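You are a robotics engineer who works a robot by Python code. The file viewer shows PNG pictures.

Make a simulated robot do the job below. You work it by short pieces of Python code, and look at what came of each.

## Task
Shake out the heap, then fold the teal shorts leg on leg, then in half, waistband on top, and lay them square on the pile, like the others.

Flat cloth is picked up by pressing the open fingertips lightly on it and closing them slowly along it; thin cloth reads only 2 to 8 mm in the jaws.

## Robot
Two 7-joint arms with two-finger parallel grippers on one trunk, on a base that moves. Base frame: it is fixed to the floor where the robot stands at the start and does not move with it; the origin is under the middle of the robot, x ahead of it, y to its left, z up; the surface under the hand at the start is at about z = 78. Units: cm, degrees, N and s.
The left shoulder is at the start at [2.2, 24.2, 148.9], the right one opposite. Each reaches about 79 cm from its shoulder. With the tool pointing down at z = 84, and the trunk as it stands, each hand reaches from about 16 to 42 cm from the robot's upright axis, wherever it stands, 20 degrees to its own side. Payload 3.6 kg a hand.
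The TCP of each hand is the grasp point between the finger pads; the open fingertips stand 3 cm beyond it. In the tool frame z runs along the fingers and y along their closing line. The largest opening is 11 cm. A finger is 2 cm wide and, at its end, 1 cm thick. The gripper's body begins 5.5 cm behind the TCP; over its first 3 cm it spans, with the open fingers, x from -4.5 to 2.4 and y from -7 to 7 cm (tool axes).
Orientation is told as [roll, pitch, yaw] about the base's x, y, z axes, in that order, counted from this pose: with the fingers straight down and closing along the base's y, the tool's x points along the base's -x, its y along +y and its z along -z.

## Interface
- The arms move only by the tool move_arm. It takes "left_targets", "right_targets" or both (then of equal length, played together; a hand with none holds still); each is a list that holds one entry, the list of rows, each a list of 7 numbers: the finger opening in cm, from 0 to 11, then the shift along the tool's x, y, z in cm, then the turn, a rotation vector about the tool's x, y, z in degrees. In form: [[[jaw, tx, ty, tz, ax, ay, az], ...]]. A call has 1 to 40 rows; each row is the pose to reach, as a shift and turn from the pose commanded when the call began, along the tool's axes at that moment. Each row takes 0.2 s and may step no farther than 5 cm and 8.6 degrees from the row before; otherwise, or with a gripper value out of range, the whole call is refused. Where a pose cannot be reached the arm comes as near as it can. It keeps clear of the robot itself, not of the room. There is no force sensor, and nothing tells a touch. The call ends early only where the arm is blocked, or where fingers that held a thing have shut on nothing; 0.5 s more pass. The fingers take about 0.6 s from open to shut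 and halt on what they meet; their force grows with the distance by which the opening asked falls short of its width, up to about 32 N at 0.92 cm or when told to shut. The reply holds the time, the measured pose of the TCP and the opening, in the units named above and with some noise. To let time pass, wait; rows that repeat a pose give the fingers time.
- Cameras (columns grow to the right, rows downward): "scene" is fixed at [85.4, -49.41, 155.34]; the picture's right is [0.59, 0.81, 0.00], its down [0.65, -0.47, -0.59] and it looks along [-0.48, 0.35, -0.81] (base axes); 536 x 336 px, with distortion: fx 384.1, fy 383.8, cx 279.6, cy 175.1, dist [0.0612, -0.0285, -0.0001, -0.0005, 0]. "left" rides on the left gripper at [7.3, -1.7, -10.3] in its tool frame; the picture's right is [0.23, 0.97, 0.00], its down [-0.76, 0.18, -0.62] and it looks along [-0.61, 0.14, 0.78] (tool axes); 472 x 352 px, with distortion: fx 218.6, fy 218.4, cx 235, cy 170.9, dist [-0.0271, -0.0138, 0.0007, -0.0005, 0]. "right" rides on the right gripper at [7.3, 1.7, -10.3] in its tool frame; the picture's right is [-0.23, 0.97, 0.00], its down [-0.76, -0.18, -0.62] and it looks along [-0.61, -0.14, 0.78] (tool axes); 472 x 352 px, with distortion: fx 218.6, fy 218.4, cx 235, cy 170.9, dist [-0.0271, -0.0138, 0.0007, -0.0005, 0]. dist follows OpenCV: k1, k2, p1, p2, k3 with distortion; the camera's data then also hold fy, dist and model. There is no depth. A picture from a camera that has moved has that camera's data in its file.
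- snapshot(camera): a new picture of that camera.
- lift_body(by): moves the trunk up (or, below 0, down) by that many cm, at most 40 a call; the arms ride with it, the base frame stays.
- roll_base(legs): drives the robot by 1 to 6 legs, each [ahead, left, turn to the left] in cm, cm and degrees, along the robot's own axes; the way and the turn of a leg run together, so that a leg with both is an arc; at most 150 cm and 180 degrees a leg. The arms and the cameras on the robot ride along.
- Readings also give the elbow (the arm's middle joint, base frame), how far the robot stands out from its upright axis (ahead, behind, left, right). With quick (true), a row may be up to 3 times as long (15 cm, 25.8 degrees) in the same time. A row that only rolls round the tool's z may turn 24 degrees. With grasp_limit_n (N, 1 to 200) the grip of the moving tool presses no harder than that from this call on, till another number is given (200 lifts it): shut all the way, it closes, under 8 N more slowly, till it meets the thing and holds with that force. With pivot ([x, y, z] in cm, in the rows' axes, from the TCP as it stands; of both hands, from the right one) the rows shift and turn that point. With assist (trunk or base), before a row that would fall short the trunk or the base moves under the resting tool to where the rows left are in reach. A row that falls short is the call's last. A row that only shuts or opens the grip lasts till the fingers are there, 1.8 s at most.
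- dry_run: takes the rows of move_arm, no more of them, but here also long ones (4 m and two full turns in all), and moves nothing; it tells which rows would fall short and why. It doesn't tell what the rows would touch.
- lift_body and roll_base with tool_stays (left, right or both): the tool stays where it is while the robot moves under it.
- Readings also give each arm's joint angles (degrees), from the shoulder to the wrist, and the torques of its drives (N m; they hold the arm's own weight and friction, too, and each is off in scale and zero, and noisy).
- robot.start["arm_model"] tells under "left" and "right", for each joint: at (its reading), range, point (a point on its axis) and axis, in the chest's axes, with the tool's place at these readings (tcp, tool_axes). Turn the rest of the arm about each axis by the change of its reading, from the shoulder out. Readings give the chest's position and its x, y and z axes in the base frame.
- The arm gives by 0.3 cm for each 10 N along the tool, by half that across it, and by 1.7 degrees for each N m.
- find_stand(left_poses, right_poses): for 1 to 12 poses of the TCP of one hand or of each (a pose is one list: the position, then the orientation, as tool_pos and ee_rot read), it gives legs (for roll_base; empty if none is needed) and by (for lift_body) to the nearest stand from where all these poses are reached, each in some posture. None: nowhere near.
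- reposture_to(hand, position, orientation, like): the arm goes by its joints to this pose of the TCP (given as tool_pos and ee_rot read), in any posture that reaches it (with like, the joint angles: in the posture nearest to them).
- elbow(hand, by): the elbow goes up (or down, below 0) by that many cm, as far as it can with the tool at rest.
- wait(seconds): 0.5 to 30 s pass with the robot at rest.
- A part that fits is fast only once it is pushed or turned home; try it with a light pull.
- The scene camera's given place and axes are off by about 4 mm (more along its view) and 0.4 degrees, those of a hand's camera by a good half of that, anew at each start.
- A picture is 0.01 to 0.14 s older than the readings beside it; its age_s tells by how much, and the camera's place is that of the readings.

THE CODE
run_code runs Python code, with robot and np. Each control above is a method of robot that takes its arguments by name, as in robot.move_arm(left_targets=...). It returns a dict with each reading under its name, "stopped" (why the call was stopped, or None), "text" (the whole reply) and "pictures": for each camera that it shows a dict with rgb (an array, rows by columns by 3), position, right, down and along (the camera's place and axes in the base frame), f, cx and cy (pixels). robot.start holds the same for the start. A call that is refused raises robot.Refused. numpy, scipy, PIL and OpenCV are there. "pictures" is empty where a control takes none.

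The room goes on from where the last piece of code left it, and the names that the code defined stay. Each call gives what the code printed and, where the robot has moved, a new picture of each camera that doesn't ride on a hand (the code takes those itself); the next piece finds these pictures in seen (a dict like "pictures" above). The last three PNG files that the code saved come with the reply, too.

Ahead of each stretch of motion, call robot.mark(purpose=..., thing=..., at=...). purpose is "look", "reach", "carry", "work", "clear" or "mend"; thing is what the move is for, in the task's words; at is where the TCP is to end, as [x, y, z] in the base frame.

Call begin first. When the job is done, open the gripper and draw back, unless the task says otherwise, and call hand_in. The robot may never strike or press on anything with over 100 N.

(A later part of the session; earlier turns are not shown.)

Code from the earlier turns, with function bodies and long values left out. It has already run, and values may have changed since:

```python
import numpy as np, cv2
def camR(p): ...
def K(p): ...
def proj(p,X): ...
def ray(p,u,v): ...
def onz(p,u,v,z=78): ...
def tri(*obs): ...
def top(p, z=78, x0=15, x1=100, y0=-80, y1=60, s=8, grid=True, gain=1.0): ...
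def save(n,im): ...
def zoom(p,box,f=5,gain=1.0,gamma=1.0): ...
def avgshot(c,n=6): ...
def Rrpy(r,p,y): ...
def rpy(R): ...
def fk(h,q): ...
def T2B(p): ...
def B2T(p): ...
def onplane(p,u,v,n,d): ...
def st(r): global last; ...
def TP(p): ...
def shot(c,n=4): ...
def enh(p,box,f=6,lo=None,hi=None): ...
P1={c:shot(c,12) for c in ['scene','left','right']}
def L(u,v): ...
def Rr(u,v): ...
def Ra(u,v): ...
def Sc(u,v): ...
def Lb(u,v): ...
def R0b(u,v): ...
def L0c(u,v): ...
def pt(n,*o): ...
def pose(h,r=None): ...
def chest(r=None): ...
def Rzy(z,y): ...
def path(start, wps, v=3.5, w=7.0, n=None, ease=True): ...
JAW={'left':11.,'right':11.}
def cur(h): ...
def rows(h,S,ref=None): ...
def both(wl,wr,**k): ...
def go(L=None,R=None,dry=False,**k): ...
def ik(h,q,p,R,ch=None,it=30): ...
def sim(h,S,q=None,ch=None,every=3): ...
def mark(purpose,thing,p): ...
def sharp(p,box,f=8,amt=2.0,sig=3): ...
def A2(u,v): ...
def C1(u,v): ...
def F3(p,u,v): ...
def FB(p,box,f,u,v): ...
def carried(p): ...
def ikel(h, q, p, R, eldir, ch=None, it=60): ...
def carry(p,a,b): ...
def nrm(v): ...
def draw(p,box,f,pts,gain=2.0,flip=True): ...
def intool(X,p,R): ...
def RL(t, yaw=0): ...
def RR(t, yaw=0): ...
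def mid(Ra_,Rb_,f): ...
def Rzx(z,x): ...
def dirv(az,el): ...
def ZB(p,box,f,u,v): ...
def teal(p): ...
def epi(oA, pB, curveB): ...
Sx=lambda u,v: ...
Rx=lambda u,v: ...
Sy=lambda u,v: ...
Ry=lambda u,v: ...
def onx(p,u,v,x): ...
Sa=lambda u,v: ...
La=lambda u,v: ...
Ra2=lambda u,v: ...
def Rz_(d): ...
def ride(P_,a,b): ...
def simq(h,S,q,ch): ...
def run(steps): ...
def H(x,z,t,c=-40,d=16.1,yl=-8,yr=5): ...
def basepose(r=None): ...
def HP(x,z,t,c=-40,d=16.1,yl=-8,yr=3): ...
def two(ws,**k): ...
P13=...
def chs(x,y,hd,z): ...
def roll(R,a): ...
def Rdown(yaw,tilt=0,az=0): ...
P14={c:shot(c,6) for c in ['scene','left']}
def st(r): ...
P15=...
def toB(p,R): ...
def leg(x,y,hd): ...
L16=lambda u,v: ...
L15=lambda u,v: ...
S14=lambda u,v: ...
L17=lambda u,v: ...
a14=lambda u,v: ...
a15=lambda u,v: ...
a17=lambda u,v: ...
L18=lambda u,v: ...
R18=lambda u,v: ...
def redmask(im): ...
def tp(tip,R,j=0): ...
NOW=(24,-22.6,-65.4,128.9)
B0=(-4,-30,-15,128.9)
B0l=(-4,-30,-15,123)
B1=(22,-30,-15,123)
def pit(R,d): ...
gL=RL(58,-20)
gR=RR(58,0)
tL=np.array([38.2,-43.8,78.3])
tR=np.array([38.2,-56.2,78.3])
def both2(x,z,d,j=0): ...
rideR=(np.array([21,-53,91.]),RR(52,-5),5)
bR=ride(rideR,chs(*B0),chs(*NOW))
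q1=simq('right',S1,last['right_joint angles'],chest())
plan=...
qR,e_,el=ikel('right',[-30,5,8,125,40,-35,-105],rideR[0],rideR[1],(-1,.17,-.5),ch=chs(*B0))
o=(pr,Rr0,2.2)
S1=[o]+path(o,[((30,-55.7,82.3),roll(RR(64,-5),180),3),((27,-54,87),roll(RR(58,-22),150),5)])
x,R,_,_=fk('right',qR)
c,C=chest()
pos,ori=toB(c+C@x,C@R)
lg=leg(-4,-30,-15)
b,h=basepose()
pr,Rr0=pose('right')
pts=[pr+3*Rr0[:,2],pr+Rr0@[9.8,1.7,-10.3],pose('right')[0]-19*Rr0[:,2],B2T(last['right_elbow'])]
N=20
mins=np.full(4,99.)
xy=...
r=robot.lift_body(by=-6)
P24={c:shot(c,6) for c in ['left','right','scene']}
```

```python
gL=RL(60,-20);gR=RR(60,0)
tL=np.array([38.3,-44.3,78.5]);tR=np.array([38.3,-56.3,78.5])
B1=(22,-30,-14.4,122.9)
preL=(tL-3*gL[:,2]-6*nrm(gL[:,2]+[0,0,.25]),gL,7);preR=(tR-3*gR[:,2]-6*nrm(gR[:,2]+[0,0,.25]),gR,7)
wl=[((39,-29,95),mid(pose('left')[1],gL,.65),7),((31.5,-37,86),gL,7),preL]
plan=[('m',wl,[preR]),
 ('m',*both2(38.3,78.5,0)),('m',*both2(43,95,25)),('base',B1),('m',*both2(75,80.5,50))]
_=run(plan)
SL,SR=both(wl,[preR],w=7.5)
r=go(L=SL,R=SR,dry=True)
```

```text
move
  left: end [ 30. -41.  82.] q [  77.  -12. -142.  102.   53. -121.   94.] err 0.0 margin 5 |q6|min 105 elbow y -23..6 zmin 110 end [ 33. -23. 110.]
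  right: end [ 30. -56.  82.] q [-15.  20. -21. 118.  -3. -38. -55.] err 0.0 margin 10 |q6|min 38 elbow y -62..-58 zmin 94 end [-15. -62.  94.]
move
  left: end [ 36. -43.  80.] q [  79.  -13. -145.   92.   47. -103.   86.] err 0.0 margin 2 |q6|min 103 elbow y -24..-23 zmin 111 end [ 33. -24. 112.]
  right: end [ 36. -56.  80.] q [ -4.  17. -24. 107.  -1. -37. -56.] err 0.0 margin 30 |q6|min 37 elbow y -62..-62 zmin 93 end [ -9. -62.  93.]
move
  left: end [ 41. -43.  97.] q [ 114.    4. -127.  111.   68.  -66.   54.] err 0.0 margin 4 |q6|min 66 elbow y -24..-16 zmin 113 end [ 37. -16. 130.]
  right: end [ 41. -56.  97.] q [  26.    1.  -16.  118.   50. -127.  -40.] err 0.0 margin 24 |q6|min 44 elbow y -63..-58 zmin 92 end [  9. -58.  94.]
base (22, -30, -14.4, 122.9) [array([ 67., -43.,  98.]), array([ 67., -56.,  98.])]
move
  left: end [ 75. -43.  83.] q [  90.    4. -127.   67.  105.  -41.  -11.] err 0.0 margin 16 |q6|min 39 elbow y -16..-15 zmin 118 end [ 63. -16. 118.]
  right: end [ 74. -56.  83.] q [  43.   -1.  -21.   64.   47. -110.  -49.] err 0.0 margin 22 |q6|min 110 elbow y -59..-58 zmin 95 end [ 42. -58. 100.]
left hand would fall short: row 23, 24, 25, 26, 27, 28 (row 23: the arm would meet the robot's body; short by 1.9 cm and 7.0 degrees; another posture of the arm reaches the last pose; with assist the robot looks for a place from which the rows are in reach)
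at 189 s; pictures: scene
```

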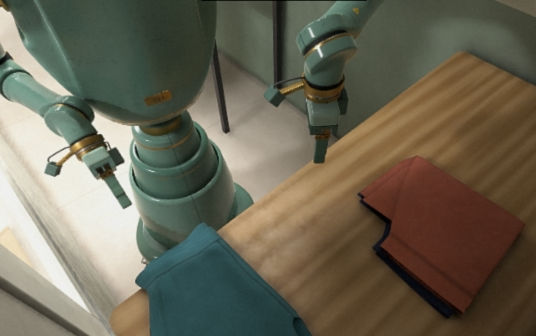

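```python
B0=(-6,-24,-14.4,122.9);B1=(22,-24,-14.4,122.9)
midL=(np.array([31,-37,88.]),gL,7)
for ed in [(0.2,0.3,-1),(.6,.5,-1),(1,.6,-.6)]:
    qL,e_,el=ikel('left',[44,12,-90,104,15,-100,45],midL[0],midL[1],ed,ch=chs(*B0));print(ed,np.round(qL),round(e_,2),np.round(el))
qL,e_,el=ikel('left',[44,12,-90,104,15,-100,45],midL[0],midL[1],(.6,.5,-1),ch=chs(*B0))
q0=np.array(last['left_joint angles']);c,C=chs(*B0)
for f in np.linspace(0,1,7):
    x,R,pts,_=fk('left',q0*(1-f)+qL*f);print(np.round(c+C@x),np.round(c+C@pts[3]))
plan=[('base',B0),('q','left',qL),('m',[preL],[preR]),
 ('m',*both2(38.3,78.5,0)),('m',*both2(38,94,25)),('base',B1),('m',*both2(72,80.5,55))]
_=run(plan)
```

```text
(0.2, 0.3, -1) [ 17.   6. -68. 108. -12. -94.   2.] 0.0 [13. -3. 92.]
(0.6, 0.5, -1) [  33.   10.  -83.  108.    4. -107.   22.] 0.0 [20. -3. 95.]
(1, 0.6, -0.6) [  51.   10. -102.  108.   24. -118.   46.] 0.01 [ 27.  -5. 101.]
[ 44. -14. 102.] [ 33.  13. 123.]
[ 45. -16.  96.] [ 34.  10. 118.]
[ 45. -20.  91.] [ 34.   7. 113.]
[ 43. -24.  88.] [ 32.   4. 108.]
[ 40. -29.  86.] [ 29.   2. 103.]
[ 35. -34.  86.] [25. -1. 99.]
[ 31. -37.  88.] [20. -3. 95.]
base (-6, -24, -14.4, 122.9) [array([ 44., -14., 102.]), array([ 19., -47.,  86.])]
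move
  left: end [ 30. -41.  82.] q [ 33.   2. -89.  88.  -2. -97.  28.] err 0.0 margin 25 |q6|min 97 elbow y -7..-4 zmin 95 end [19. -7. 95.]
  right: end [ 30. -56.  82.] q [-10.  29. -19. 113.   8. -34. -56.] err 0.0 margin 10 |q6|min 34 elbow y -61..-53 zmin 95 end [-15. -61.  95.]
move
  left: end [ 36. -43.  80.] q [ 40.  -1. -89.  75.  -1. -86.  27.] err 0.0 margin 22 |q6|min 86 elbow y -10..-8 zmin 96 end [ 22. -10.  97.]
  right: end [ 36. -56.  80.] q [  1.  25. -23. 101.   9. -33. -58.] err 0.0 margin 35 |q6|min 33 elbow y -61..-61 zmin 94 end [ -9. -61.  94.]
move
  left: end [ 36. -43.  96.] q [  42.   -5.  -58.  100.   43. -120.   11.] err 0.0 margin 18 |q6|min 88 elbow y -12..-9 zmin 97 end [ 23. -12.  99.]
  right: end [ 36. -56.  96.] q [  26.   27.  -21.  121.   64. -113.  -33.] err 0.0 margin 23 |q6|min 40 elbow y -65..-62 zmin 94 end [  2. -65.  97.]
base (22, -24, -14.4, 122.9) [array([ 64., -43.,  96.]), array([ 64., -56.,  96.])]
move
  left: end [ 72. -43.  83.] q [ 51.  -8. -49.  55.  62. -91. -17.] err 0.0 margin 15 |q6|min 91 elbow y -14..-11 zmin 99 end [ 54. -14. 103.]
  right: end [ 72. -56.  83.] q [  46.   12.  -32.   67.   66. -114.  -44.] err 0.0 margin 27 |q6|min 114 elbow y -64..-59 zmin 97 end [ 41. -59. 101.]
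at 189 s; pictures: none, as the robot has not moved
```

```python
mark('reach','waistband of the teal shorts',preR[0])
r=robot.roll_base(legs=[leg(-6,-24,-14.4)]);st(r)
qR,e_,el=ikel('right',[-20,5,8,115,30,-35,-100],preR[0],preR[1],(-1,.25,-1));print(np.round(qR),e_,np.round(el))
qL,e_,el=ikel('left',[44,12,-90,104,15,-100,45],midL[0],midL[1],(.6,.5,-1));print(np.round(qL),e_,np.round(el))
_=run([('q','right',qR),('q','left',qL),('m',[preL],None),('m',*both2(38.3,78.5,0)),('m',*both2(38,94,25)),('base',B1),('m',*both2(72,80.5,55))])
q0=np.array(last['right_joint angles']);c,C=chest()
for f in np.linspace(0,1,5):
    x,R,pts,_=fk('right',q0*(1-f)+qR*f);print(np.round(c+C@x),np.round(c+C@pts[3]))
```

```text
stopped None t 190.0
left T [ 44.2 -13.9 101. ] rpyT [-0.   0.2 51.2] open 7.85 q [95.0, 48.7, -92.9, 106.9, 120.9, -104.4, 156.9] elbT [ 33.   12.8 121.9]
right T [ 18.6 -46.9  85. ] rpyT [-51.9  -0.1  85.6] open 4.86 q [-32.1, 15.0, -21.9, 135.9, -6.1, -53.0, -53.4] elbT [-24.6 -51.7  97.2]
baseT [ -6.3 -23.9] -14.6 chest [0.38, -25.34, 122.84] out [53.0, 31.0, 52.0, 38.0]
[ -13.    2.    2.  113.   37.  -43. -107.] 0.009153452926524891 [-14. -48.  92.]
[  34.   11.  -83.  109.    4. -107.   22.] 0.0006815093580435508 [20. -3. 95.]
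move
  left: end [ 30. -41.  82.] q [ 34.   3. -89.  89.  -2. -98.  28.] err 0.0 margin 26 |q6|min 98 elbow y -7..-4 zmin 95 end [19. -7. 95.]
move
  left: end [ 36. -43.  80.] q [ 41.  -1. -89.  76.  -1. -87.  28.] err 0.0 margin 22 |q6|min 87 elbow y -10..-8 zmin 96 end [ 22. -10.  97.]
  right: end [ 36. -56.  80.] q [  -3.   -0.    1.  101.   35.  -41. -108.] err 0.0 margin 23 |q6|min 41 elbow y -48..-48 zmin 91 end [ -9. -48.  91.]
move
  left: end [ 36. -43.  96.] q [  43.   -5.  -58.  101.   44. -121.   12.] err 0.0 margin 18 |q6|min 89 elbow y -12..-9 zmin 97 end [ 23. -12.  99.]
  right: end [ 36. -56.  96.] q [  22.  -17.    9.  122.   41. -128.  -71.] err 0.0 margin 6 |q6|min 48 elbow y -48..-43 zmin 91 end [  6. -43.  95.]
base (22, -24, -14.4, 122.9) [array([ 65., -43.,  97.]), array([ 65., -56.,  97.])]
move
  left: end [ 72. -43.  83.] q [ 51.  -8. -49.  55.  62. -91. -17.] err 0.0 margin 15 |q6|min 91 elbow y -14..-11 zmin 99 end [ 54. -14. 103.]
  right: end [ 72. -56.  83.] q [  41.  -10.    6.   67.   30. -119.  -65.] err 0.0 margin 6 |q6|min 119 elbow y -49..-44 zmin 95 end [ 42. -49.  99.]
[ 19. -47.  85.] [-25. -52.  97.]
[ 22. -49.  83.] [-22. -51.  96.]
[ 24. -51.  82.] [-20. -50.  94.]
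[ 27. -54.  82.] [-17. -49.  93.]
[ 30. -56.  82.] [-14. -48.  92.]
at 190 s; pictures: scene
```

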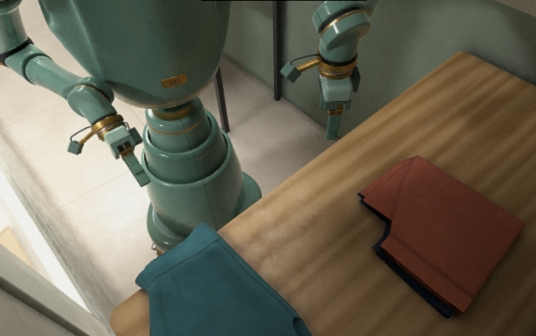

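```python
pos,ori=toB(preR[0],preR[1])
r=robot.reposture_to(hand='right',position=pos,orientation=ori,like=[float(v) for v in qR]);st(r)
pos,ori=toB(midL[0],midL[1])
mark('reach','waistband of the teal shorts',midL[0])
r=robot.reposture_to(hand='left',position=pos,orientation=ori,like=[float(v) for v in qL]);st(r)
JAW.update(left=7.85,right=4.86)
P25={c:shot(c,6) for c in ['left','right','scene']}
bb=(100,0,400,240)
save('a',draw(P25['left'],bb,4,[(tL,(255,0,255)),(tR,(255,0,255))],1.6,False))
save('b',draw(P25['right'],bb,4,[(tL,(255,0,255)),(tR,(255,0,255))],1.3,False))
```

```text
stopped None t 191.6
left T [ 44.3 -14.  101. ] rpyT [-0.   0.2 51.2] open 7.85 q [95.1, 48.7, -92.9, 107.0, 120.9, -104.4, 156.9] elbT [ 33.   12.6 121.9]
right T [ 30.  -56.3  81.7] rpyT [-59.6   0.   90. ] open 4.86 q [-13.2, 4.0, 0.5, 113.4, 34.6, -42.3, -101.9] elbT [-14.5 -49.4  92.3]
baseT [ -6.3 -24. ] -14.6 chest [0.46, -25.41, 122.82] out [53.0, 31.0, 52.0, 34.0]
stopped None t 194.3
left T [ 31. -37.  88.] rpyT [ 6.010e+01  1.000e-01 -1.098e+02] open 7.85 q [34.4, 11.1, -84.3, 109.0, 4.6, -108.5, 23.2] elbT [20.8 -3.1 95.3]
right T [ 30.  -56.3  81.7] rpyT [-59.6  -0.   89.9] open 4.86 q [-13.2, 4.0, 0.5, 113.3, 34.5, -42.2, -101.9] elbT [-14.5 -49.4  92.4]
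baseT [ -6.3 -24. ] -14.6 chest [0.43, -25.43, 122.87] out [48.0, 31.0, 33.0, 34.0]
at 194 s; pictures: scene, a.png, b.png
```

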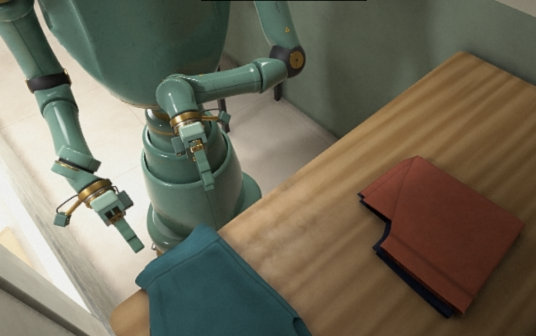

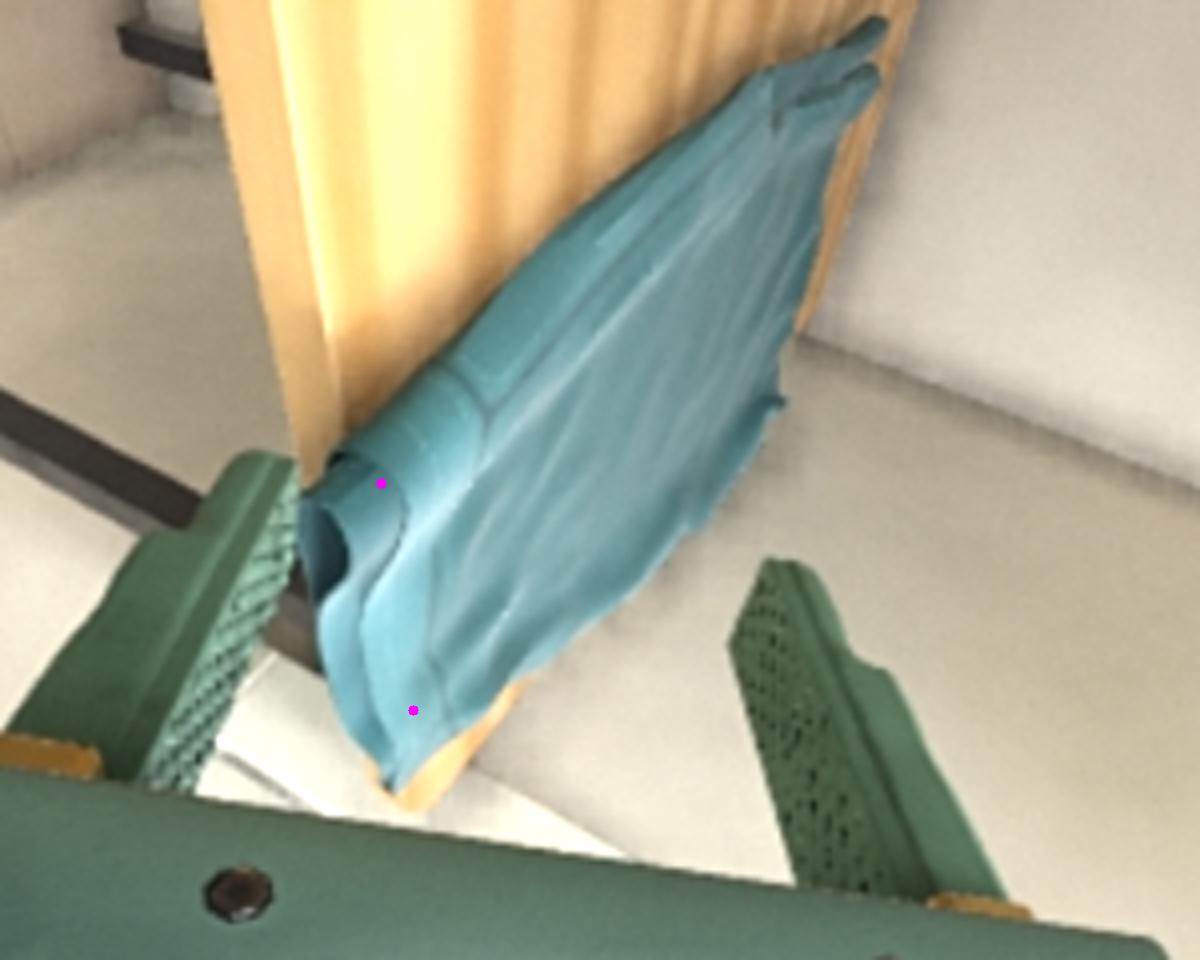

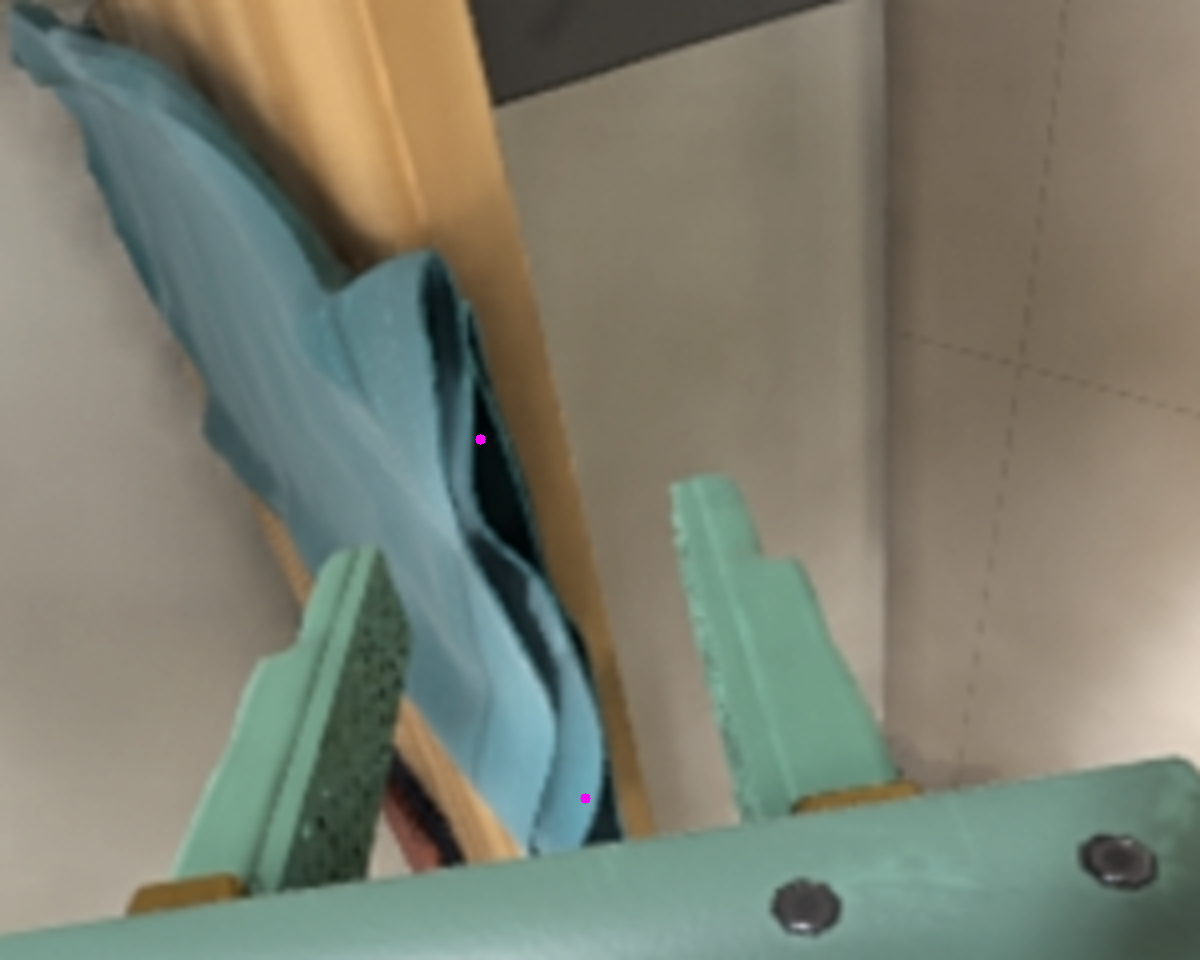

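```python
Lq=lambda u,v:ZB(P25['left'],bb,4,u,v);Rq=lambda u,v:ZB(P25['right'],bb,4,u,v)
topL=[Lq(*x) for x in [(335,455),(375,465),(402,500),(405,535),(380,580),(362,615),(362,680),(378,740),(392,785)]]
secL=[Lq(*x) for x in [(300,495),(325,510),(345,545),(345,580),(320,615),(322,670),(345,730),(385,785)]]
for uv in [(430,255),(420,300),(440,430),(455,510),(490,610),(545,700),(552,770),(533,840)]: print('top',uv,epi(Rq(*uv),P25['left'],topL))
for uv in [(455,300),(450,420),(470,530),(535,575),(585,680),(600,780),(585,840)]: print('second',uv,epi(Rq(*uv),P25['left'],secL))
for uv in [(468,305),(510,440),(545,565),(585,660)]:
    print('bottom',uv,[np.round(onz(*Rq(*uv),z),1).tolist() for z in (77,77.5,78)])
for z in (77.3,77.8): print('table edge R',np.round(onz(*Rq(405,150),z),1),'L',np.round(onz(*Lq(300,200),z),1),np.round(onz(*Lq(335,400),z),1))
save('a',zoom(P25['scene'],(125,210,235,320),9,2.6))
```

```text
top (430, 255) (array([ 36.8, -60.5,  78.6]), np.float64(0.39))
top (420, 300) (array([ 36.6, -59.8,  79. ]), np.float64(0.52))
top (440, 430) (array([ 35.8, -57.7,  79.8]), np.float64(0.43))
top (455, 510) (array([ 35.3, -56.3,  80.2]), np.float64(0.34))
top (490, 610) (array([ 34.5, -54.5,  80.7]), np.float64(0.07))
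top (545, 700) (array([ 34.7, -51.6,  80.1]), np.float64(0.0))
top (552, 770) (array([ 34.3, -50. ,  80.6]), np.float64(0.0))
top (533, 840) (array([ 33.2, -49.5,  81.9]), np.float64(0.01))
second (455, 300) (array([ 36.4, -59.7,  78.6]), np.float64(0.33))
second (450, 420) (array([ 35.7, -57.8,  79.5]), np.float64(0.45))
second (470, 530) (array([ 35. , -55.9,  80.2]), np.float64(0.34))
second (535, 575) (array([ 34.7, -54.7,  79.6]), np.float64(0.03))
second (585, 680) (array([ 34.3, -51.9,  79.3]), np.float64(0.01))
second (600, 780) (array([ 33.7, -49.5,  79.8]), np.float64(0.01))
second (585, 840) (array([ 33. , -48.8,  80.8]), np.float64(0.02))
bottom (468, 305) [[40.5, -58.6, 77.0], [39.3, -58.9, 77.5], [38.1, -59.2, 78.0]]
bottom (510, 440) [[40.2, -55.2, 77.0], [39.0, -55.7, 77.5], [37.8, -56.2, 78.0]]
bottom (545, 565) [[40.1, -51.4, 77.0], [38.9, -52.1, 77.5], [37.7, -52.9, 78.0]]
bottom (585, 660) [[39.0, -48.5, 77.0], [37.9, -49.4, 77.5], [36.8, -50.3, 78.0]]
table edge R [ 40.9 -62.   77.3] L [ 38.2 -36.6  77.3] [ 38.2 -41.9  77.3]
table edge R [ 39.6 -62.1  77.8] L [ 37.7 -36.3  77.8] [ 37.7 -41.4  77.8]
at 194 s; pictures: a.png
```

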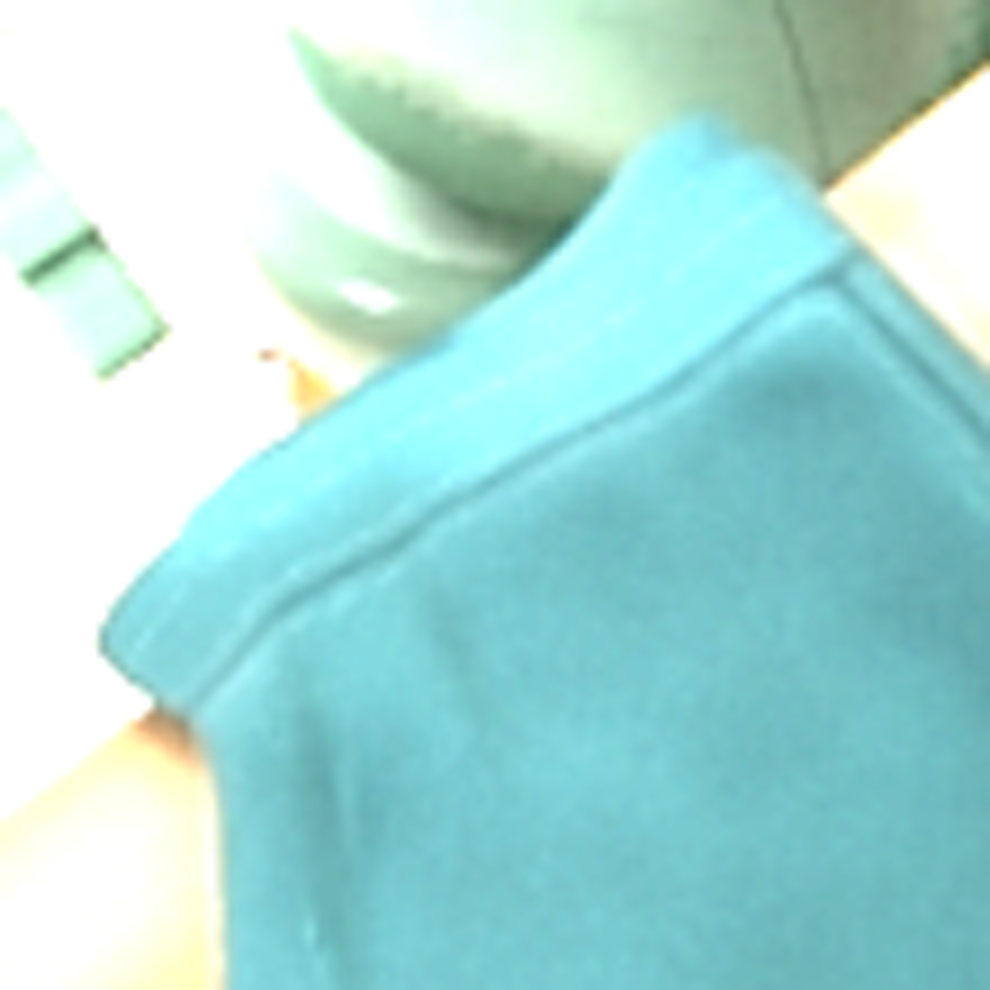

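```python
Sq=lambda u,v:ZB(P25['scene'],(125,210,235,320),9,u,v)
pt('inner loop',Sq(705,113),Lq(318,503))
pt('outer at fold',Sq(772,152),Lq(370,463))
pt('groove/seam',Sq(835,278),Lq(487,412))
pt('right end',Sq(100,640),Rq(432,252))
pt('right end L',Sq(100,640),Lq(392,788))
pt('right groove end',Sq(190,712),Rq(335,293))
edgeS=[Sq(*x) for x in [(100,640),(190,520),(260,455),(390,368),(460,325),(570,235),(640,150),(705,113)]]
for uv in [(420,300),(440,430),(455,510),(535,575),(585,680),(600,780)]: print(uv,epi(Rq(*uv),P25['scene'],edgeS))
for h in ['left','right']:
    p,R=pose(h);o=last[h+'_opening']/2
    print(h,[np.round((proj(P25[h],p+R@[x,y,3])[0]-bb[:2]+.5)*4).tolist() for y in (-o,o) for x in (1,-1)])
```

```text
inner loop [ 35.7 -42.5  78.8] [0.23 0.23]
outer at fold [ 37.6 -42.1  79.1] [0.49 0.49]
groove/seam [ 41.9 -43.1  79.8] [0.36 0.36]
right end [ 37.7 -60.4  78.6] [0.08 0.08]
right end L [ 37.  -60.5  78. ] [0.4 0.4]
right groove end [ 41.1 -59.7  79.8] [0.04 0.04]
(420, 300) (array([ 37.7, -59.7,  79.1]), np.float64(0.02))
(440, 430) (array([ 37.2, -57.3,  79.7]), np.float64(0.02))
(455, 510) (array([ 37. , -55.6,  80. ]), np.float64(0.03))
(535, 575) (array([ 36.4, -53.6,  78.9]), np.float64(0.03))
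(585, 680) (array([ 36.4, -50.1,  78.3]), np.float64(0.01))
(600, 780) (array([ 36.3, -46.7,  78.7]), np.float64(0.01))
left [[311.0, 447.0], [303.0, 554.0], [773.0, 546.0], [732.0, 638.0]]
right [[391.0, 531.0], [427.0, 625.0], [674.0, 470.0], [690.0, 573.0]]
at 194 s; pictures: none, as the robot has not moved
```

```python
def edgeline(obs):
    A=[];b_=[]
    for p,u,v in obs:
        d=ray(p,u,v);n=nrm([d[2],-d[0]]);A.append(n);b_.append(n@p['position'][[0,2]])
    A=np.array(A);b_=np.array(b_);x=np.linalg.lstsq(A,b_,rcond=None)[0];return np.round(x,2),np.round(A@x-b_,2)
R24=lambda u,v:(P24['right'],(u+.5)/2.5-.5,(v+.5)/2.5-.5)
R13=lambda u,v:(P13['right'],(u-755+.5)/1.6-.5,(v+.5)/1.6-.5)
L13=lambda u,v:(P13['left'],(u+.5)/1.6-.5,(v+.5)/1.6-.5)
print('R bottom',edgeline([Rq(470,0),Rq(520,260),Rq(650,830),R24(452,10),R24(625,525)]))
print('R top',edgeline([Rq(358,0),Rq(422,215),R24(412,10),R24(592,520),(P1['right'],88,0)][:4]))
print('L top',edgeline([Lq(272,10),Lq(335,400),(P14['left'],487/2.5,200/2.5),(P15['left'],50/2.5,250/2.5)]))
print('L bottom',edgeline([Lq(200,5),Lq(295,450),(P14['left'],447/2.5,200/2.5)]))
save('a',zoom(P24['right'],(140,0,280,220),5,1.3))
```

```text
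R bottom (array([26.42, 82.4 ]), array([-0.11, -0.04, -0.01,  0.01,  0.15]))
R top (array([35.13, 79.75]), array([-0.12, -0.14, -0.21,  0.47]))
L top (array([38.03, 77.67]), array([-0.05, -0.11,  0.16,  0.01]))
L bottom (array([36.27, 77.65]), array([ 0.05, -0.04, -0.  ]))
at 194 s; pictures: a.png
```

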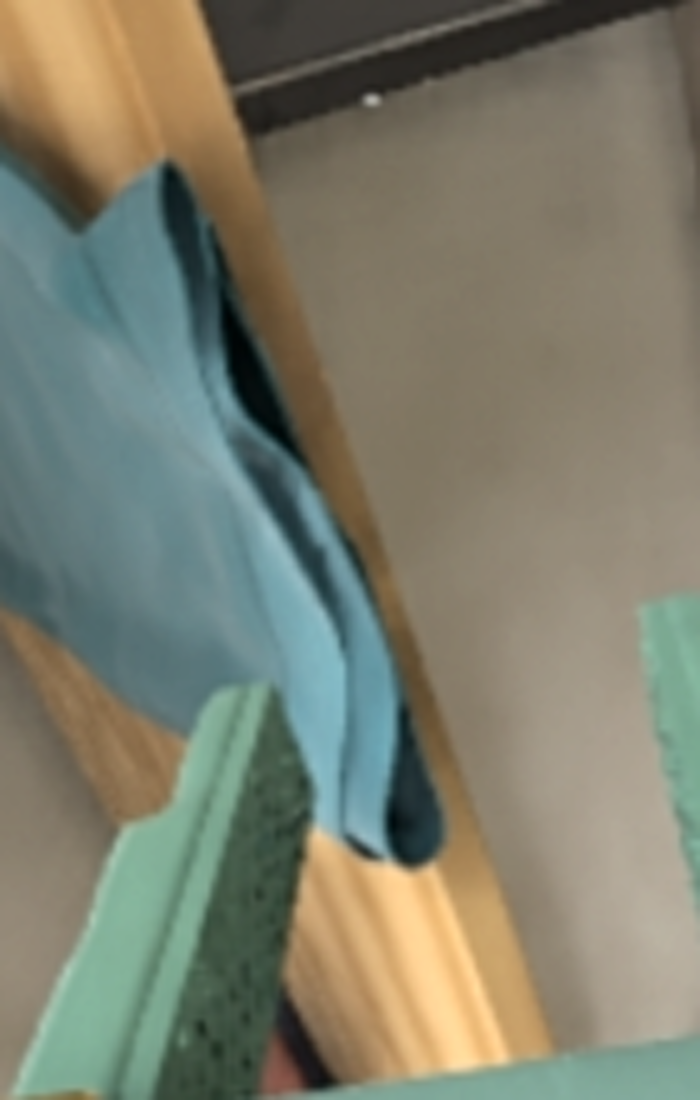

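```python
tL=np.array([39.1,-44.6,79.9]);tR=np.array([40.0,-55.6,80.3])
fL=tp(tL,gL,9);fR=tp(tR,gR,9)
SL,SR=both([(fL[0]-5*nrm(gL[:,2]+[0,0,.3]),gL,9),fL],[(fR[0]-4*nrm(gR[:,2]+[0,0,.3]),gR,9),fR],v=2.2)
r=go(L=SL,R=SR,dry=True)
if 'every row' in r['text']:
    mark('reach','waistband of the teal shorts',fR[0])
    for j in (5,2.5,0): SL.append((fL[0],gL,j));SR.append((fR[0],gR,j))
    go(L=SL,R=SR)
    P26={c:shot(c,4) for c in ['left','right','scene']}
    b3=(150,10,330,190)
    save('a',np.hstack([zoom(P26['left'],b3,4,1.6),zoom(P26['right'],b3,4,1.3)]))
    save('b',zoom(P26['scene'],(115,190,235,320),7,2.0))
```

```text
every row is in reach
stopped None t 202.6
left T [ 36.6 -43.7  81.4] rpyT [  59.9   -0.3 -110. ] open 0.67 q [42.2, 0.0, -88.1, 78.5, 0.9, -87.9, 26.3] elbT [22.6 -9.8 97.4]
right T [ 37.4 -55.6  81.8] rpyT [-60.2  -0.1  89.9] open 0.55 q [-0.4, -0.3, -1.1, 102.5, 30.3, -43.9, -100.7] elbT [ -7.3 -48.8  91.4]
baseT [ -6.3 -24. ] -14.6 chest [0.43, -25.44, 122.87] out [53.0, 31.0, 30.0, 32.0]
at 203 s; pictures: scene, a.png, b.png
```

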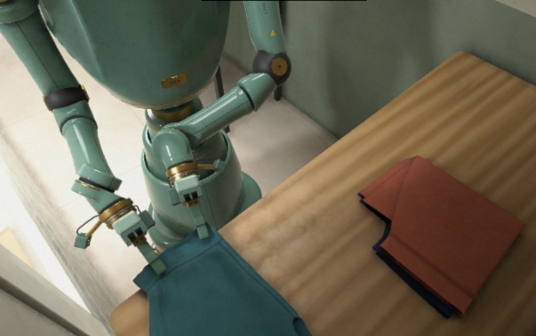

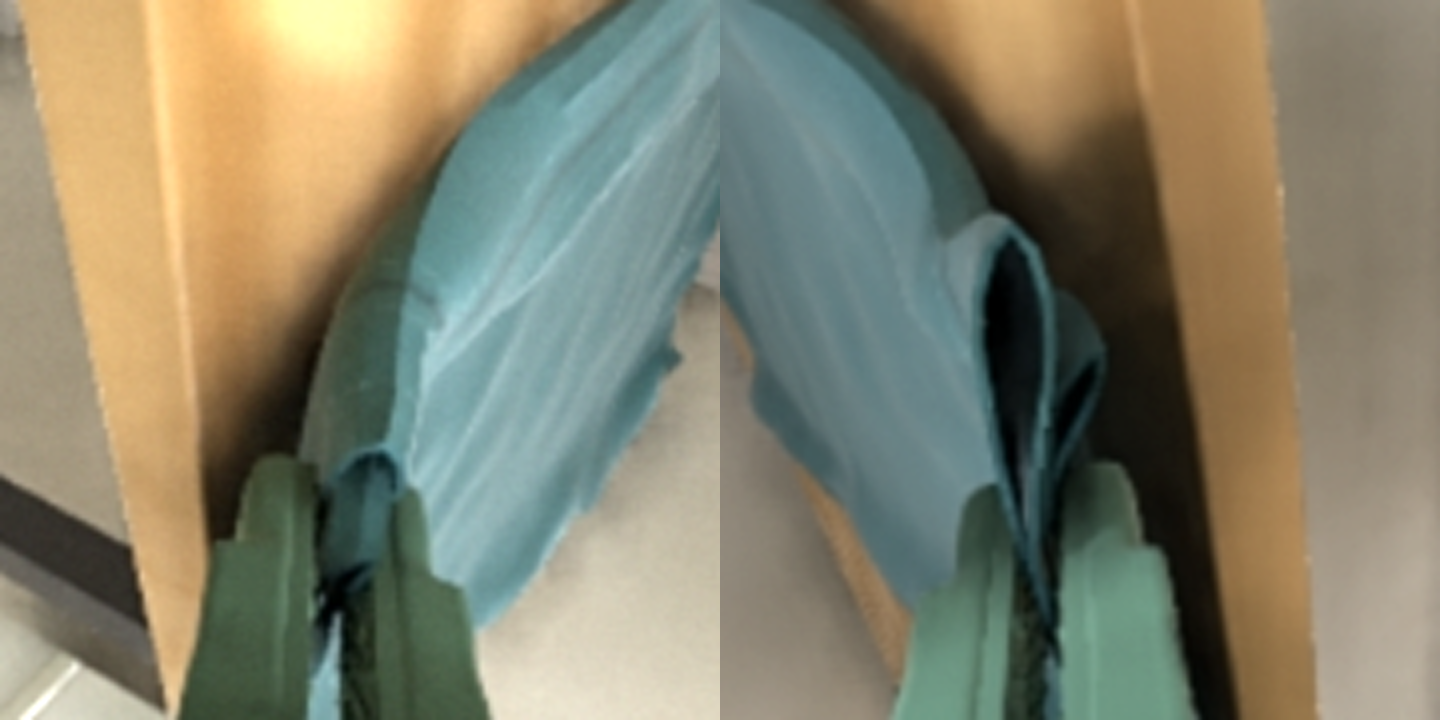

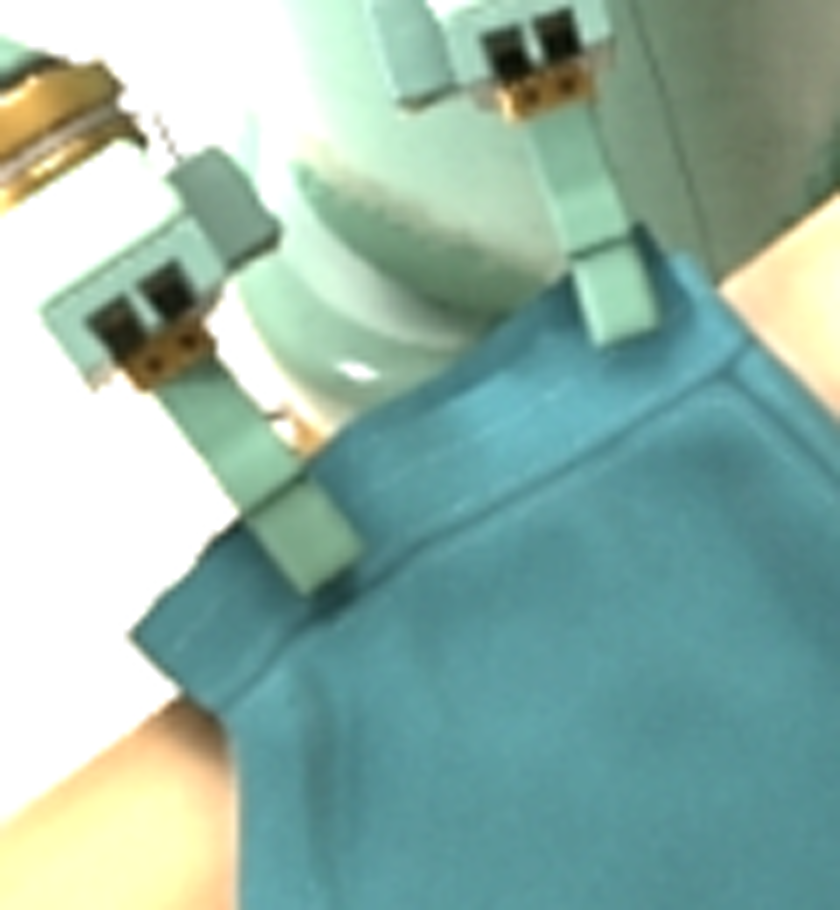

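```python
def bt(dx,z,d,j=0,dy=0): return tp((tL[0]+dx,tL[1]+dy,z-.2),pit(gL,d),j),tp((tR[0]+dx,tR[1]+dy,z+.2),pit(gR,d),j)
SL,SR=two([bt(-1,87,12),bt(-1.5,94,32)],v=2.2,w=6)
simq('left',SL,last['left_joint angles'],chest());simq('right',SR,last['right_joint angles'],chest())
r=go(L=SL,R=SR,dry=True)
if 'every row' in r['text']:
    mark('work','fold the teal shorts in half',SR[-1][0])
    go(L=SL,R=SR)
    P27={c:shot(c,4) for c in ['left','right','scene']}
    save('a',np.hstack([zoom(P27['left'],(0,0,472,260),1.6,1.6),zoom(P27['right'],(0,0,472,260),1.6,1.3)]))
    save('b',np.hstack([top(P27[c],z=78.7,x0=35,x1=95,y0=-75,y1=-30,s=11,gain=g_) for c,g_ in [('left',1.7),('right',1.4),('scene',2.5)]]))
```

```text
left: end [ 36. -44.  96.] q [  43.   -6.  -54.   99.   51. -124.   12.] err 0.0 margin 17 |q6|min 89 elbow y -13..-9 zmin 97 end [ 23. -13.  99.]
  right: end [ 37. -56.  97.] q [  28.  -20.    9.  117.   40. -139.  -66.] err 0.0 margin 3 |q6|min 48 elbow y -48..-43 zmin 91 end [  9. -43.  96.]
every row is in reach
stopped None t 205.0
left T [ 36.3 -43.8  96.3] rpyT [  29.7  -10.1 -107.4] open 0.67 q [44.0, -6.0, -54.8, 99.0, 52.1, -124.1, 13.2] elbT [ 23.6 -12.9  99.2]
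right T [ 37.1 -55.6  96.8] rpyT [-28.4   0.2  90.3] open 0.55 q [26.5, -11.4, 3.0, 117.4, 50.5, -141.2, -54.2] elbT [  7.8 -46.7  94.8]
baseT [ -6.3 -24. ] -14.6 chest [0.45, -25.43, 122.82] out [53.0, 31.0, 30.0, 31.0]
at 205 s; pictures: scene, a.png, b.png
```

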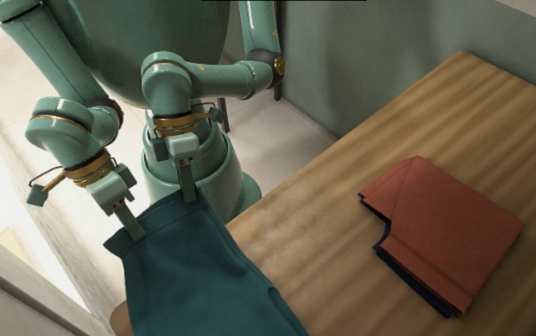

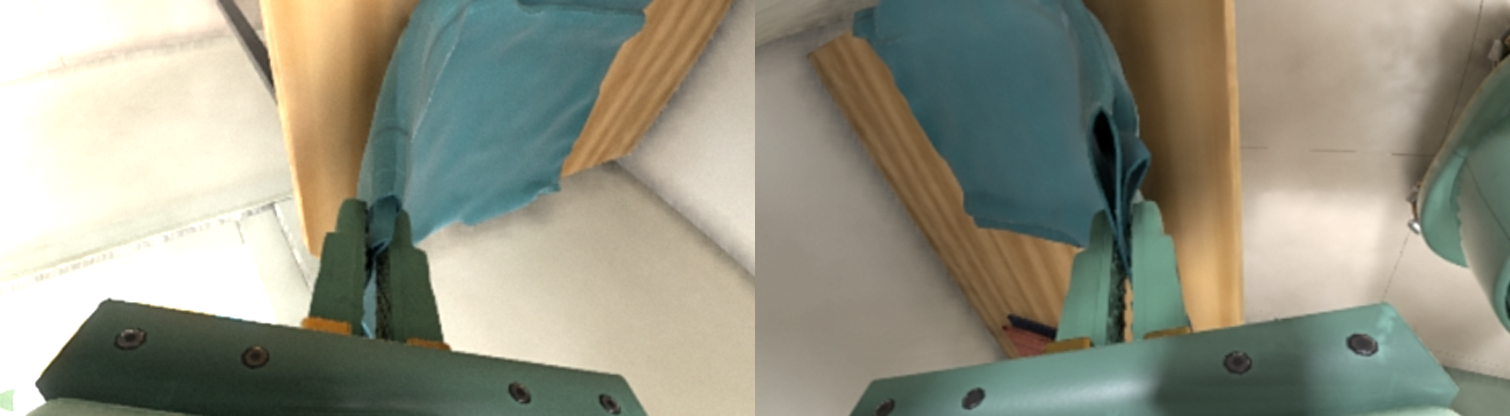

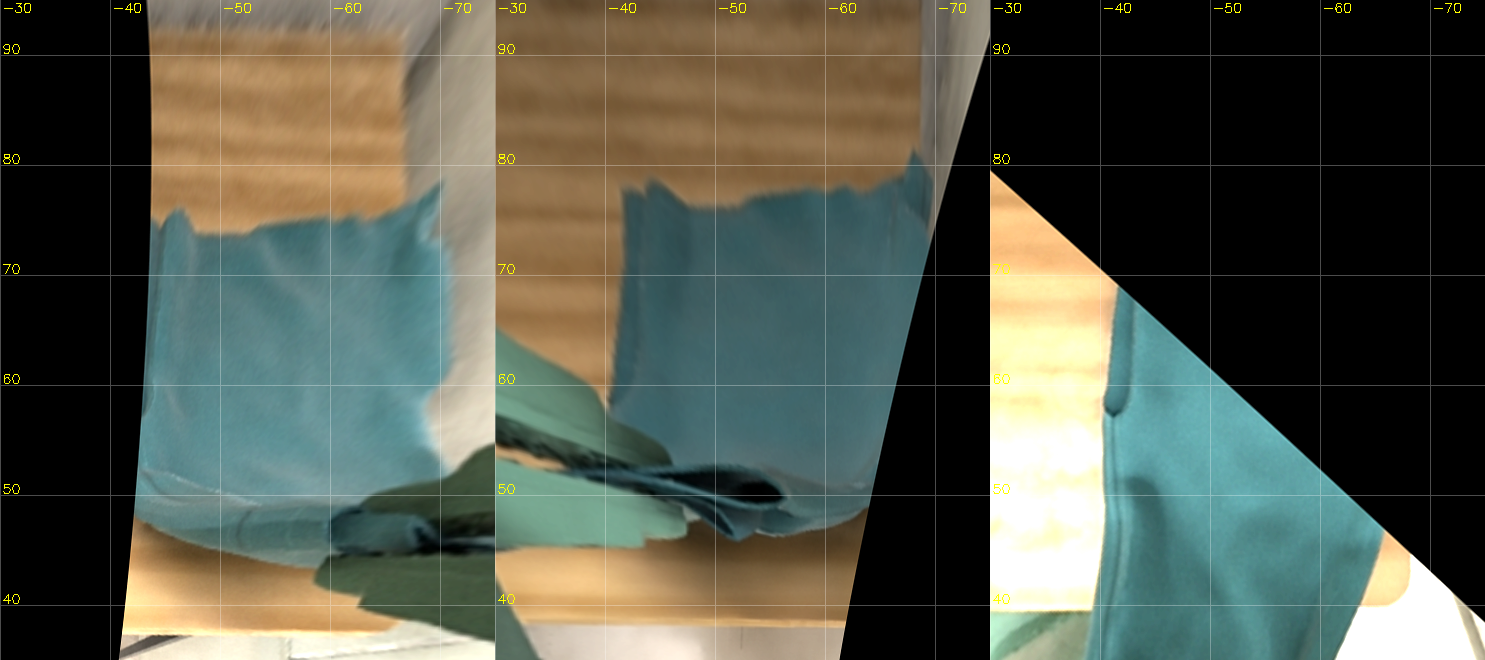

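```python
b,h=basepose()
mark('work','fold the teal shorts in half',(64,-55.6,96.8))
r=robot.roll_base(legs=[leg(b[0]+27,b[1],h)]);st(r)
P28={c:shot(c,4) for c in ['left','right','scene']}
save('a',np.hstack([zoom(P28['left'],(0,0,472,260),1.6,1.6),zoom(P28['right'],(0,0,472,260),1.6,1.3)]))
save('b',np.hstack([top(P28[c],z=78.9,x0=35,x1=95,y0=-75,y1=-30,s=11,gain=g_) for c,g_ in [('left',1.7),('right',1.4),('scene',2.5)]]))
```

```text
stopped None t 209.9
left T [ 63.4 -43.8  96.4] rpyT [  29.7  -10.2 -107.4] open 0.67 q [44.0, -6.1, -54.7, 99.0, 52.2, -124.2, 13.2] elbT [ 50.7 -12.9  99.2]
right T [ 64.1 -55.6  96.8] rpyT [-28.1   0.   90.2] open 0.55 q [26.6, -6.8, 0.0, 117.1, 55.6, -142.0, -48.4] elbT [ 34.4 -49.   94.5]
baseT [ 20.7 -24. ] -14.5 chest [27.34, -22.46, 122.85] out [53.0, 30.0, 30.0, 31.0]
at 211 s; pictures: scene, a.png, b.png
```

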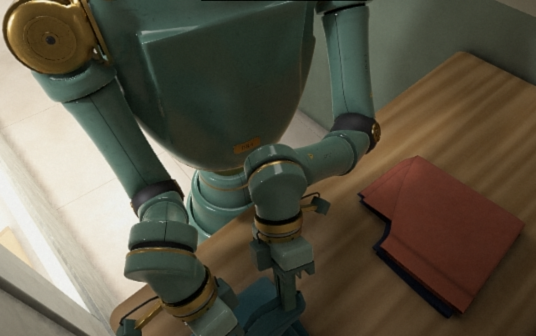

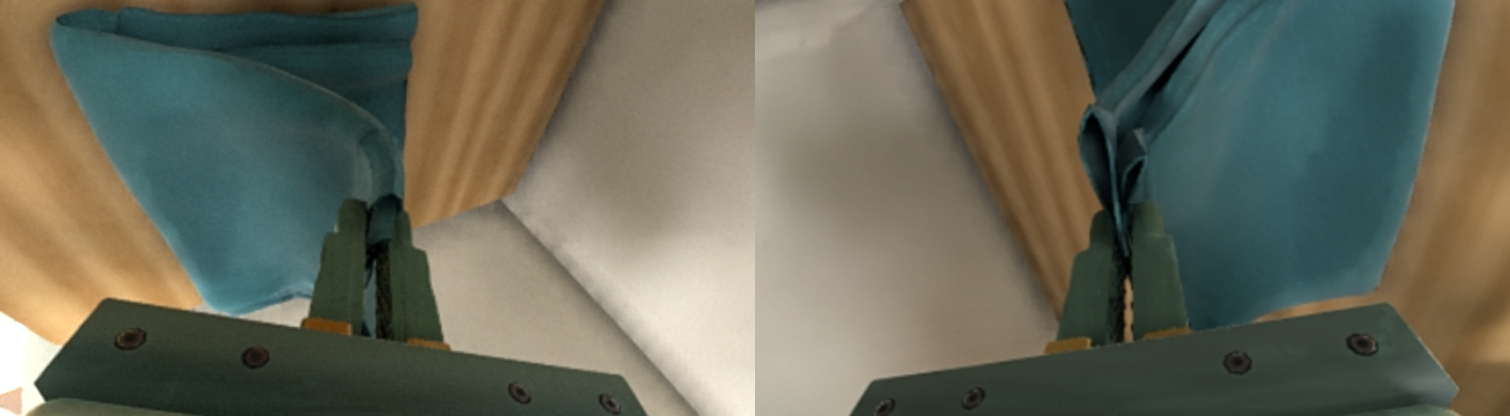

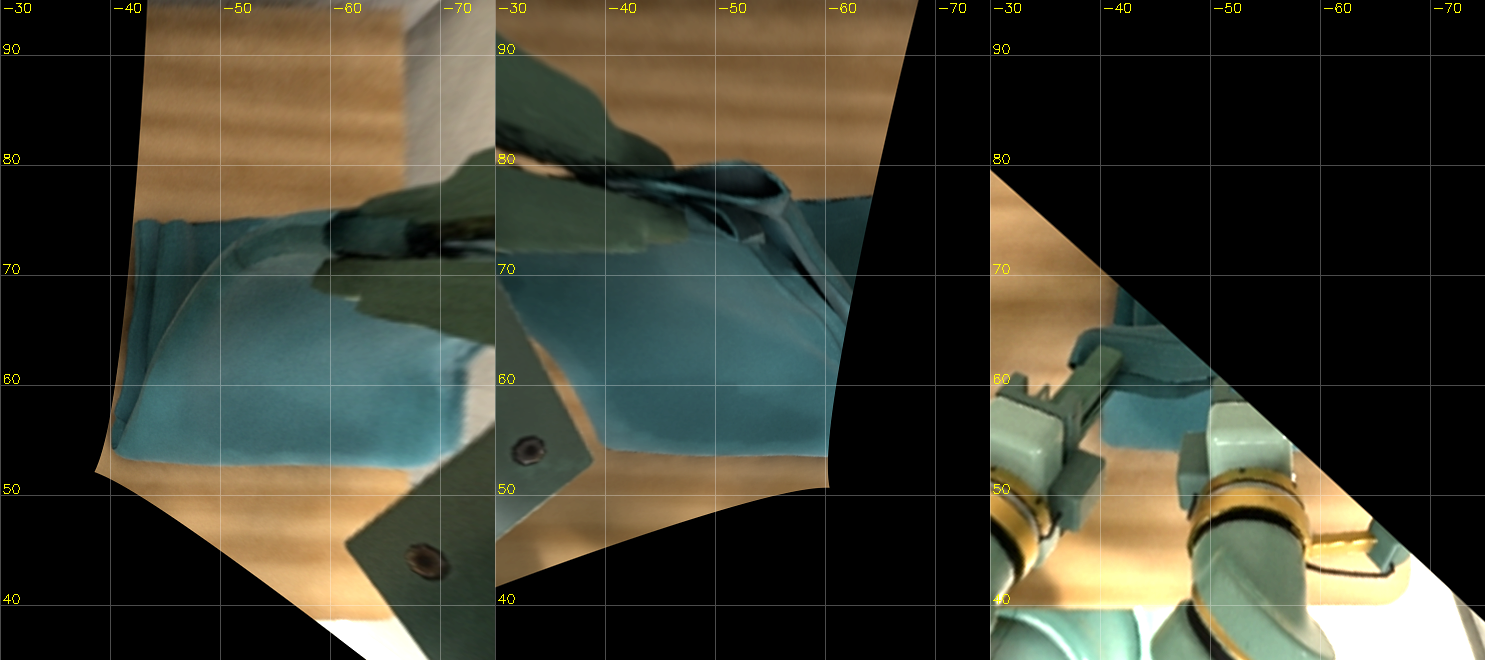

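```python
def land(x,z,d,j=0,dy=2): return tp((x-.35,tL[1]+dy,z-.2),pit(gL,d),j),tp((x+.35,tR[1]+dy,z+.2),pit(gR,d),j)
SL,SR=two([land(70.5,88.5,47,dy=1.2),land(73.3,80.6,60)],v=2.0,w=5)
simq('left',SL,last['left_joint angles'],chest());simq('right',SR,last['right_joint angles'],chest())
r=go(L=SL,R=SR,dry=True)
if 'every row' in r['text']:
    mark('work','fold the teal shorts in half',SR[-1][0])
    go(L=SL,R=SR)
    P29={c:shot(c,4) for c in ['left','right','scene']}
    save('a',np.hstack([zoom(P29['left'],(0,0,472,260),1.6,1.6),zoom(P29['right'],(0,0,472,260),1.6,1.3)]))
```

```text
left: end [ 73. -42.  83.] q [ 54.  -8. -43.  49.  66. -94. -22.] err 0.0 margin 15 |q6|min 94 elbow y -14..-12 zmin 99 end [ 54. -14. 104.]
  right: end [ 74. -54.  84.] q [  52.   -5.  -12.   50.   45. -117.  -53.] err 0.0 margin 16 |q6|min 117 elbow y -52..-49 zmin 95 end [ 45. -52. 103.]
every row is in reach
stopped None t 213.6
left T [ 73.1 -41.7  83.3] rpyT [   1.9  -17.3 -100.6] open 0.67 q [53.7, -7.5, -42.6, 49.8, 65.8, -94.1, -21.9] elbT [ 54.4 -14.3 103.4]
right T [ 73.7 -53.7  83.9] rpyT [-0.1  0.  90. ] open 0.55 q [51.9, -4.7, -11.8, 50.4, 44.8, -117.8, -52.7] elbT [ 44.8 -52.2 102.9]
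baseT [ 20.6 -24. ] -14.5 chest [27.37, -22.46, 122.85] out [64.0, 30.0, 30.0, 30.0]
at 214 s; pictures: scene, a.png
```

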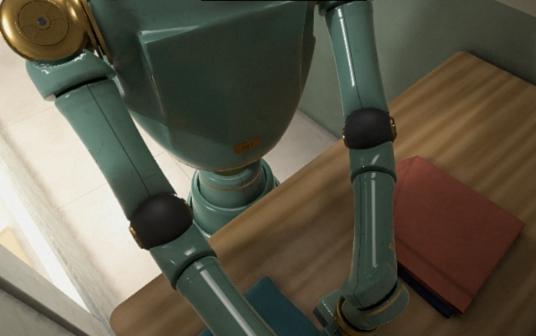

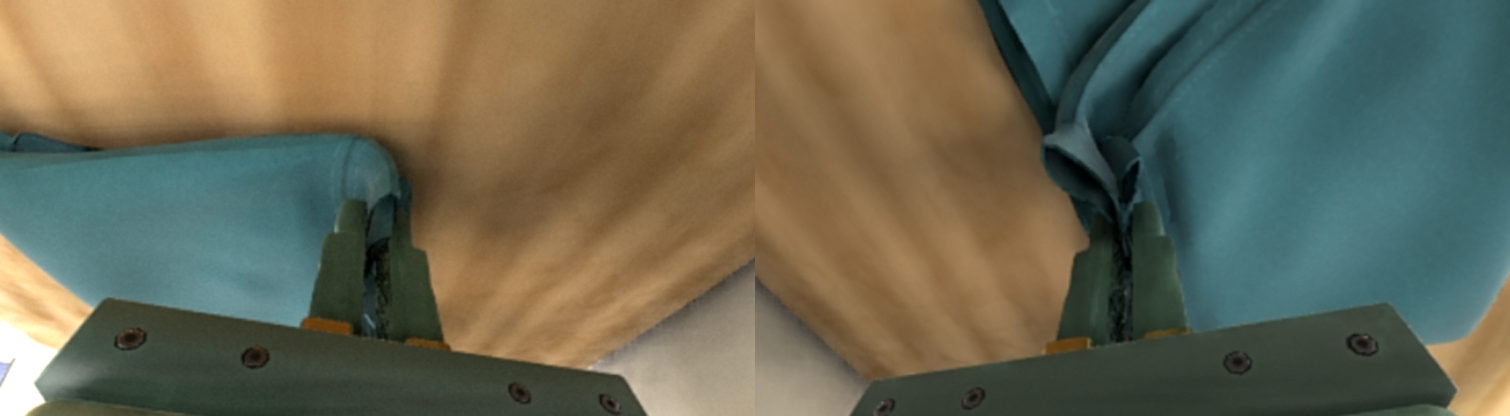

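```python
hL=RL(25,-8);hR=RR(25,-5)
w1=[land(75,80.9,56,4.2),land(76.3,83.5,50,4.5)]
SL,SR=two(w1,v=1.5,ease=False)
eL=(np.array([55,-43,98.]),hL,8);eR=(np.array([55,-59,98.]),hR,8)
a_=path(SL[-1],[land(73,92,45,6)[0],eL]);b_=path(SR[-1],[land(73,92,45,6)[1],eR],n=len(a_))
SL+=a_;SR+=b_
simq('left',SL,last['left_joint angles'],chest());simq('right',SR,last['right_joint angles'],chest())
r=go(L=SL,R=SR,dry=True)
if 'every row' in r['text']:
    mark('clear','waistband of the teal shorts',SR[-1][0])
    go(L=SL,R=SR)
    P30={c:shot(c,6) for c in ['left','right','scene']}
    save('a',np.hstack([zoom(P30['left'],(0,0,472,260),1.6,1.6),zoom(P30['right'],(0,0,472,260),1.6,1.3)]))
    save('b',np.hstack([top(P30[c],z=79.8,x0=45,x1=85,y0=-75,y1=-33,s=16,gain=g_) for c,g_ in [('left',1.7),('right',1.4)]]))
```

```text
left: end [ 55. -43.  98.] q [  26.  -23.  -51.  101.   50. -164.   32.] err 2.3 margin 0 |q6|min 90 elbow y -19..-12 zmin 97 end [ 40. -19.  97.]
  right: end [ 55. -59.  98.] q [  25.  -23.   20.  134.   56. -164.  -57.] err 1.4 margin 0 |q6|min 111 elbow y -53..-41 zmin 96 end [ 35. -41.  96.]
every row is in reach
stopped stopped in row 11 (right hand): the arm was blocked; the commanded pose is now the measured one t 217.4
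left T [ 66.7 -41.9  96.8] rpyT [  19.5   -8.4 -101.6] open 7.22 q [49.0, -7.1, -47.9, 90.7, 66.3, -133.2, 17.8] elbT [ 52.7 -13.8 101.4]
right T [ 66.8 -54.3  96.8] rpyT [-18.9   0.4  88.1] open 7.18 q [44.2, 22.4, -31.7, 105.4, 83.9, -135.2, -13.7] elbT [ 37.3 -64.3 100.9]
baseT [ 20.6 -24. ] -14.5 chest [27.39, -22.26, 122.86] out [57.0, 30.0, 30.0, 42.0]
at 217 s; pictures: scene, a.png, b.png
```

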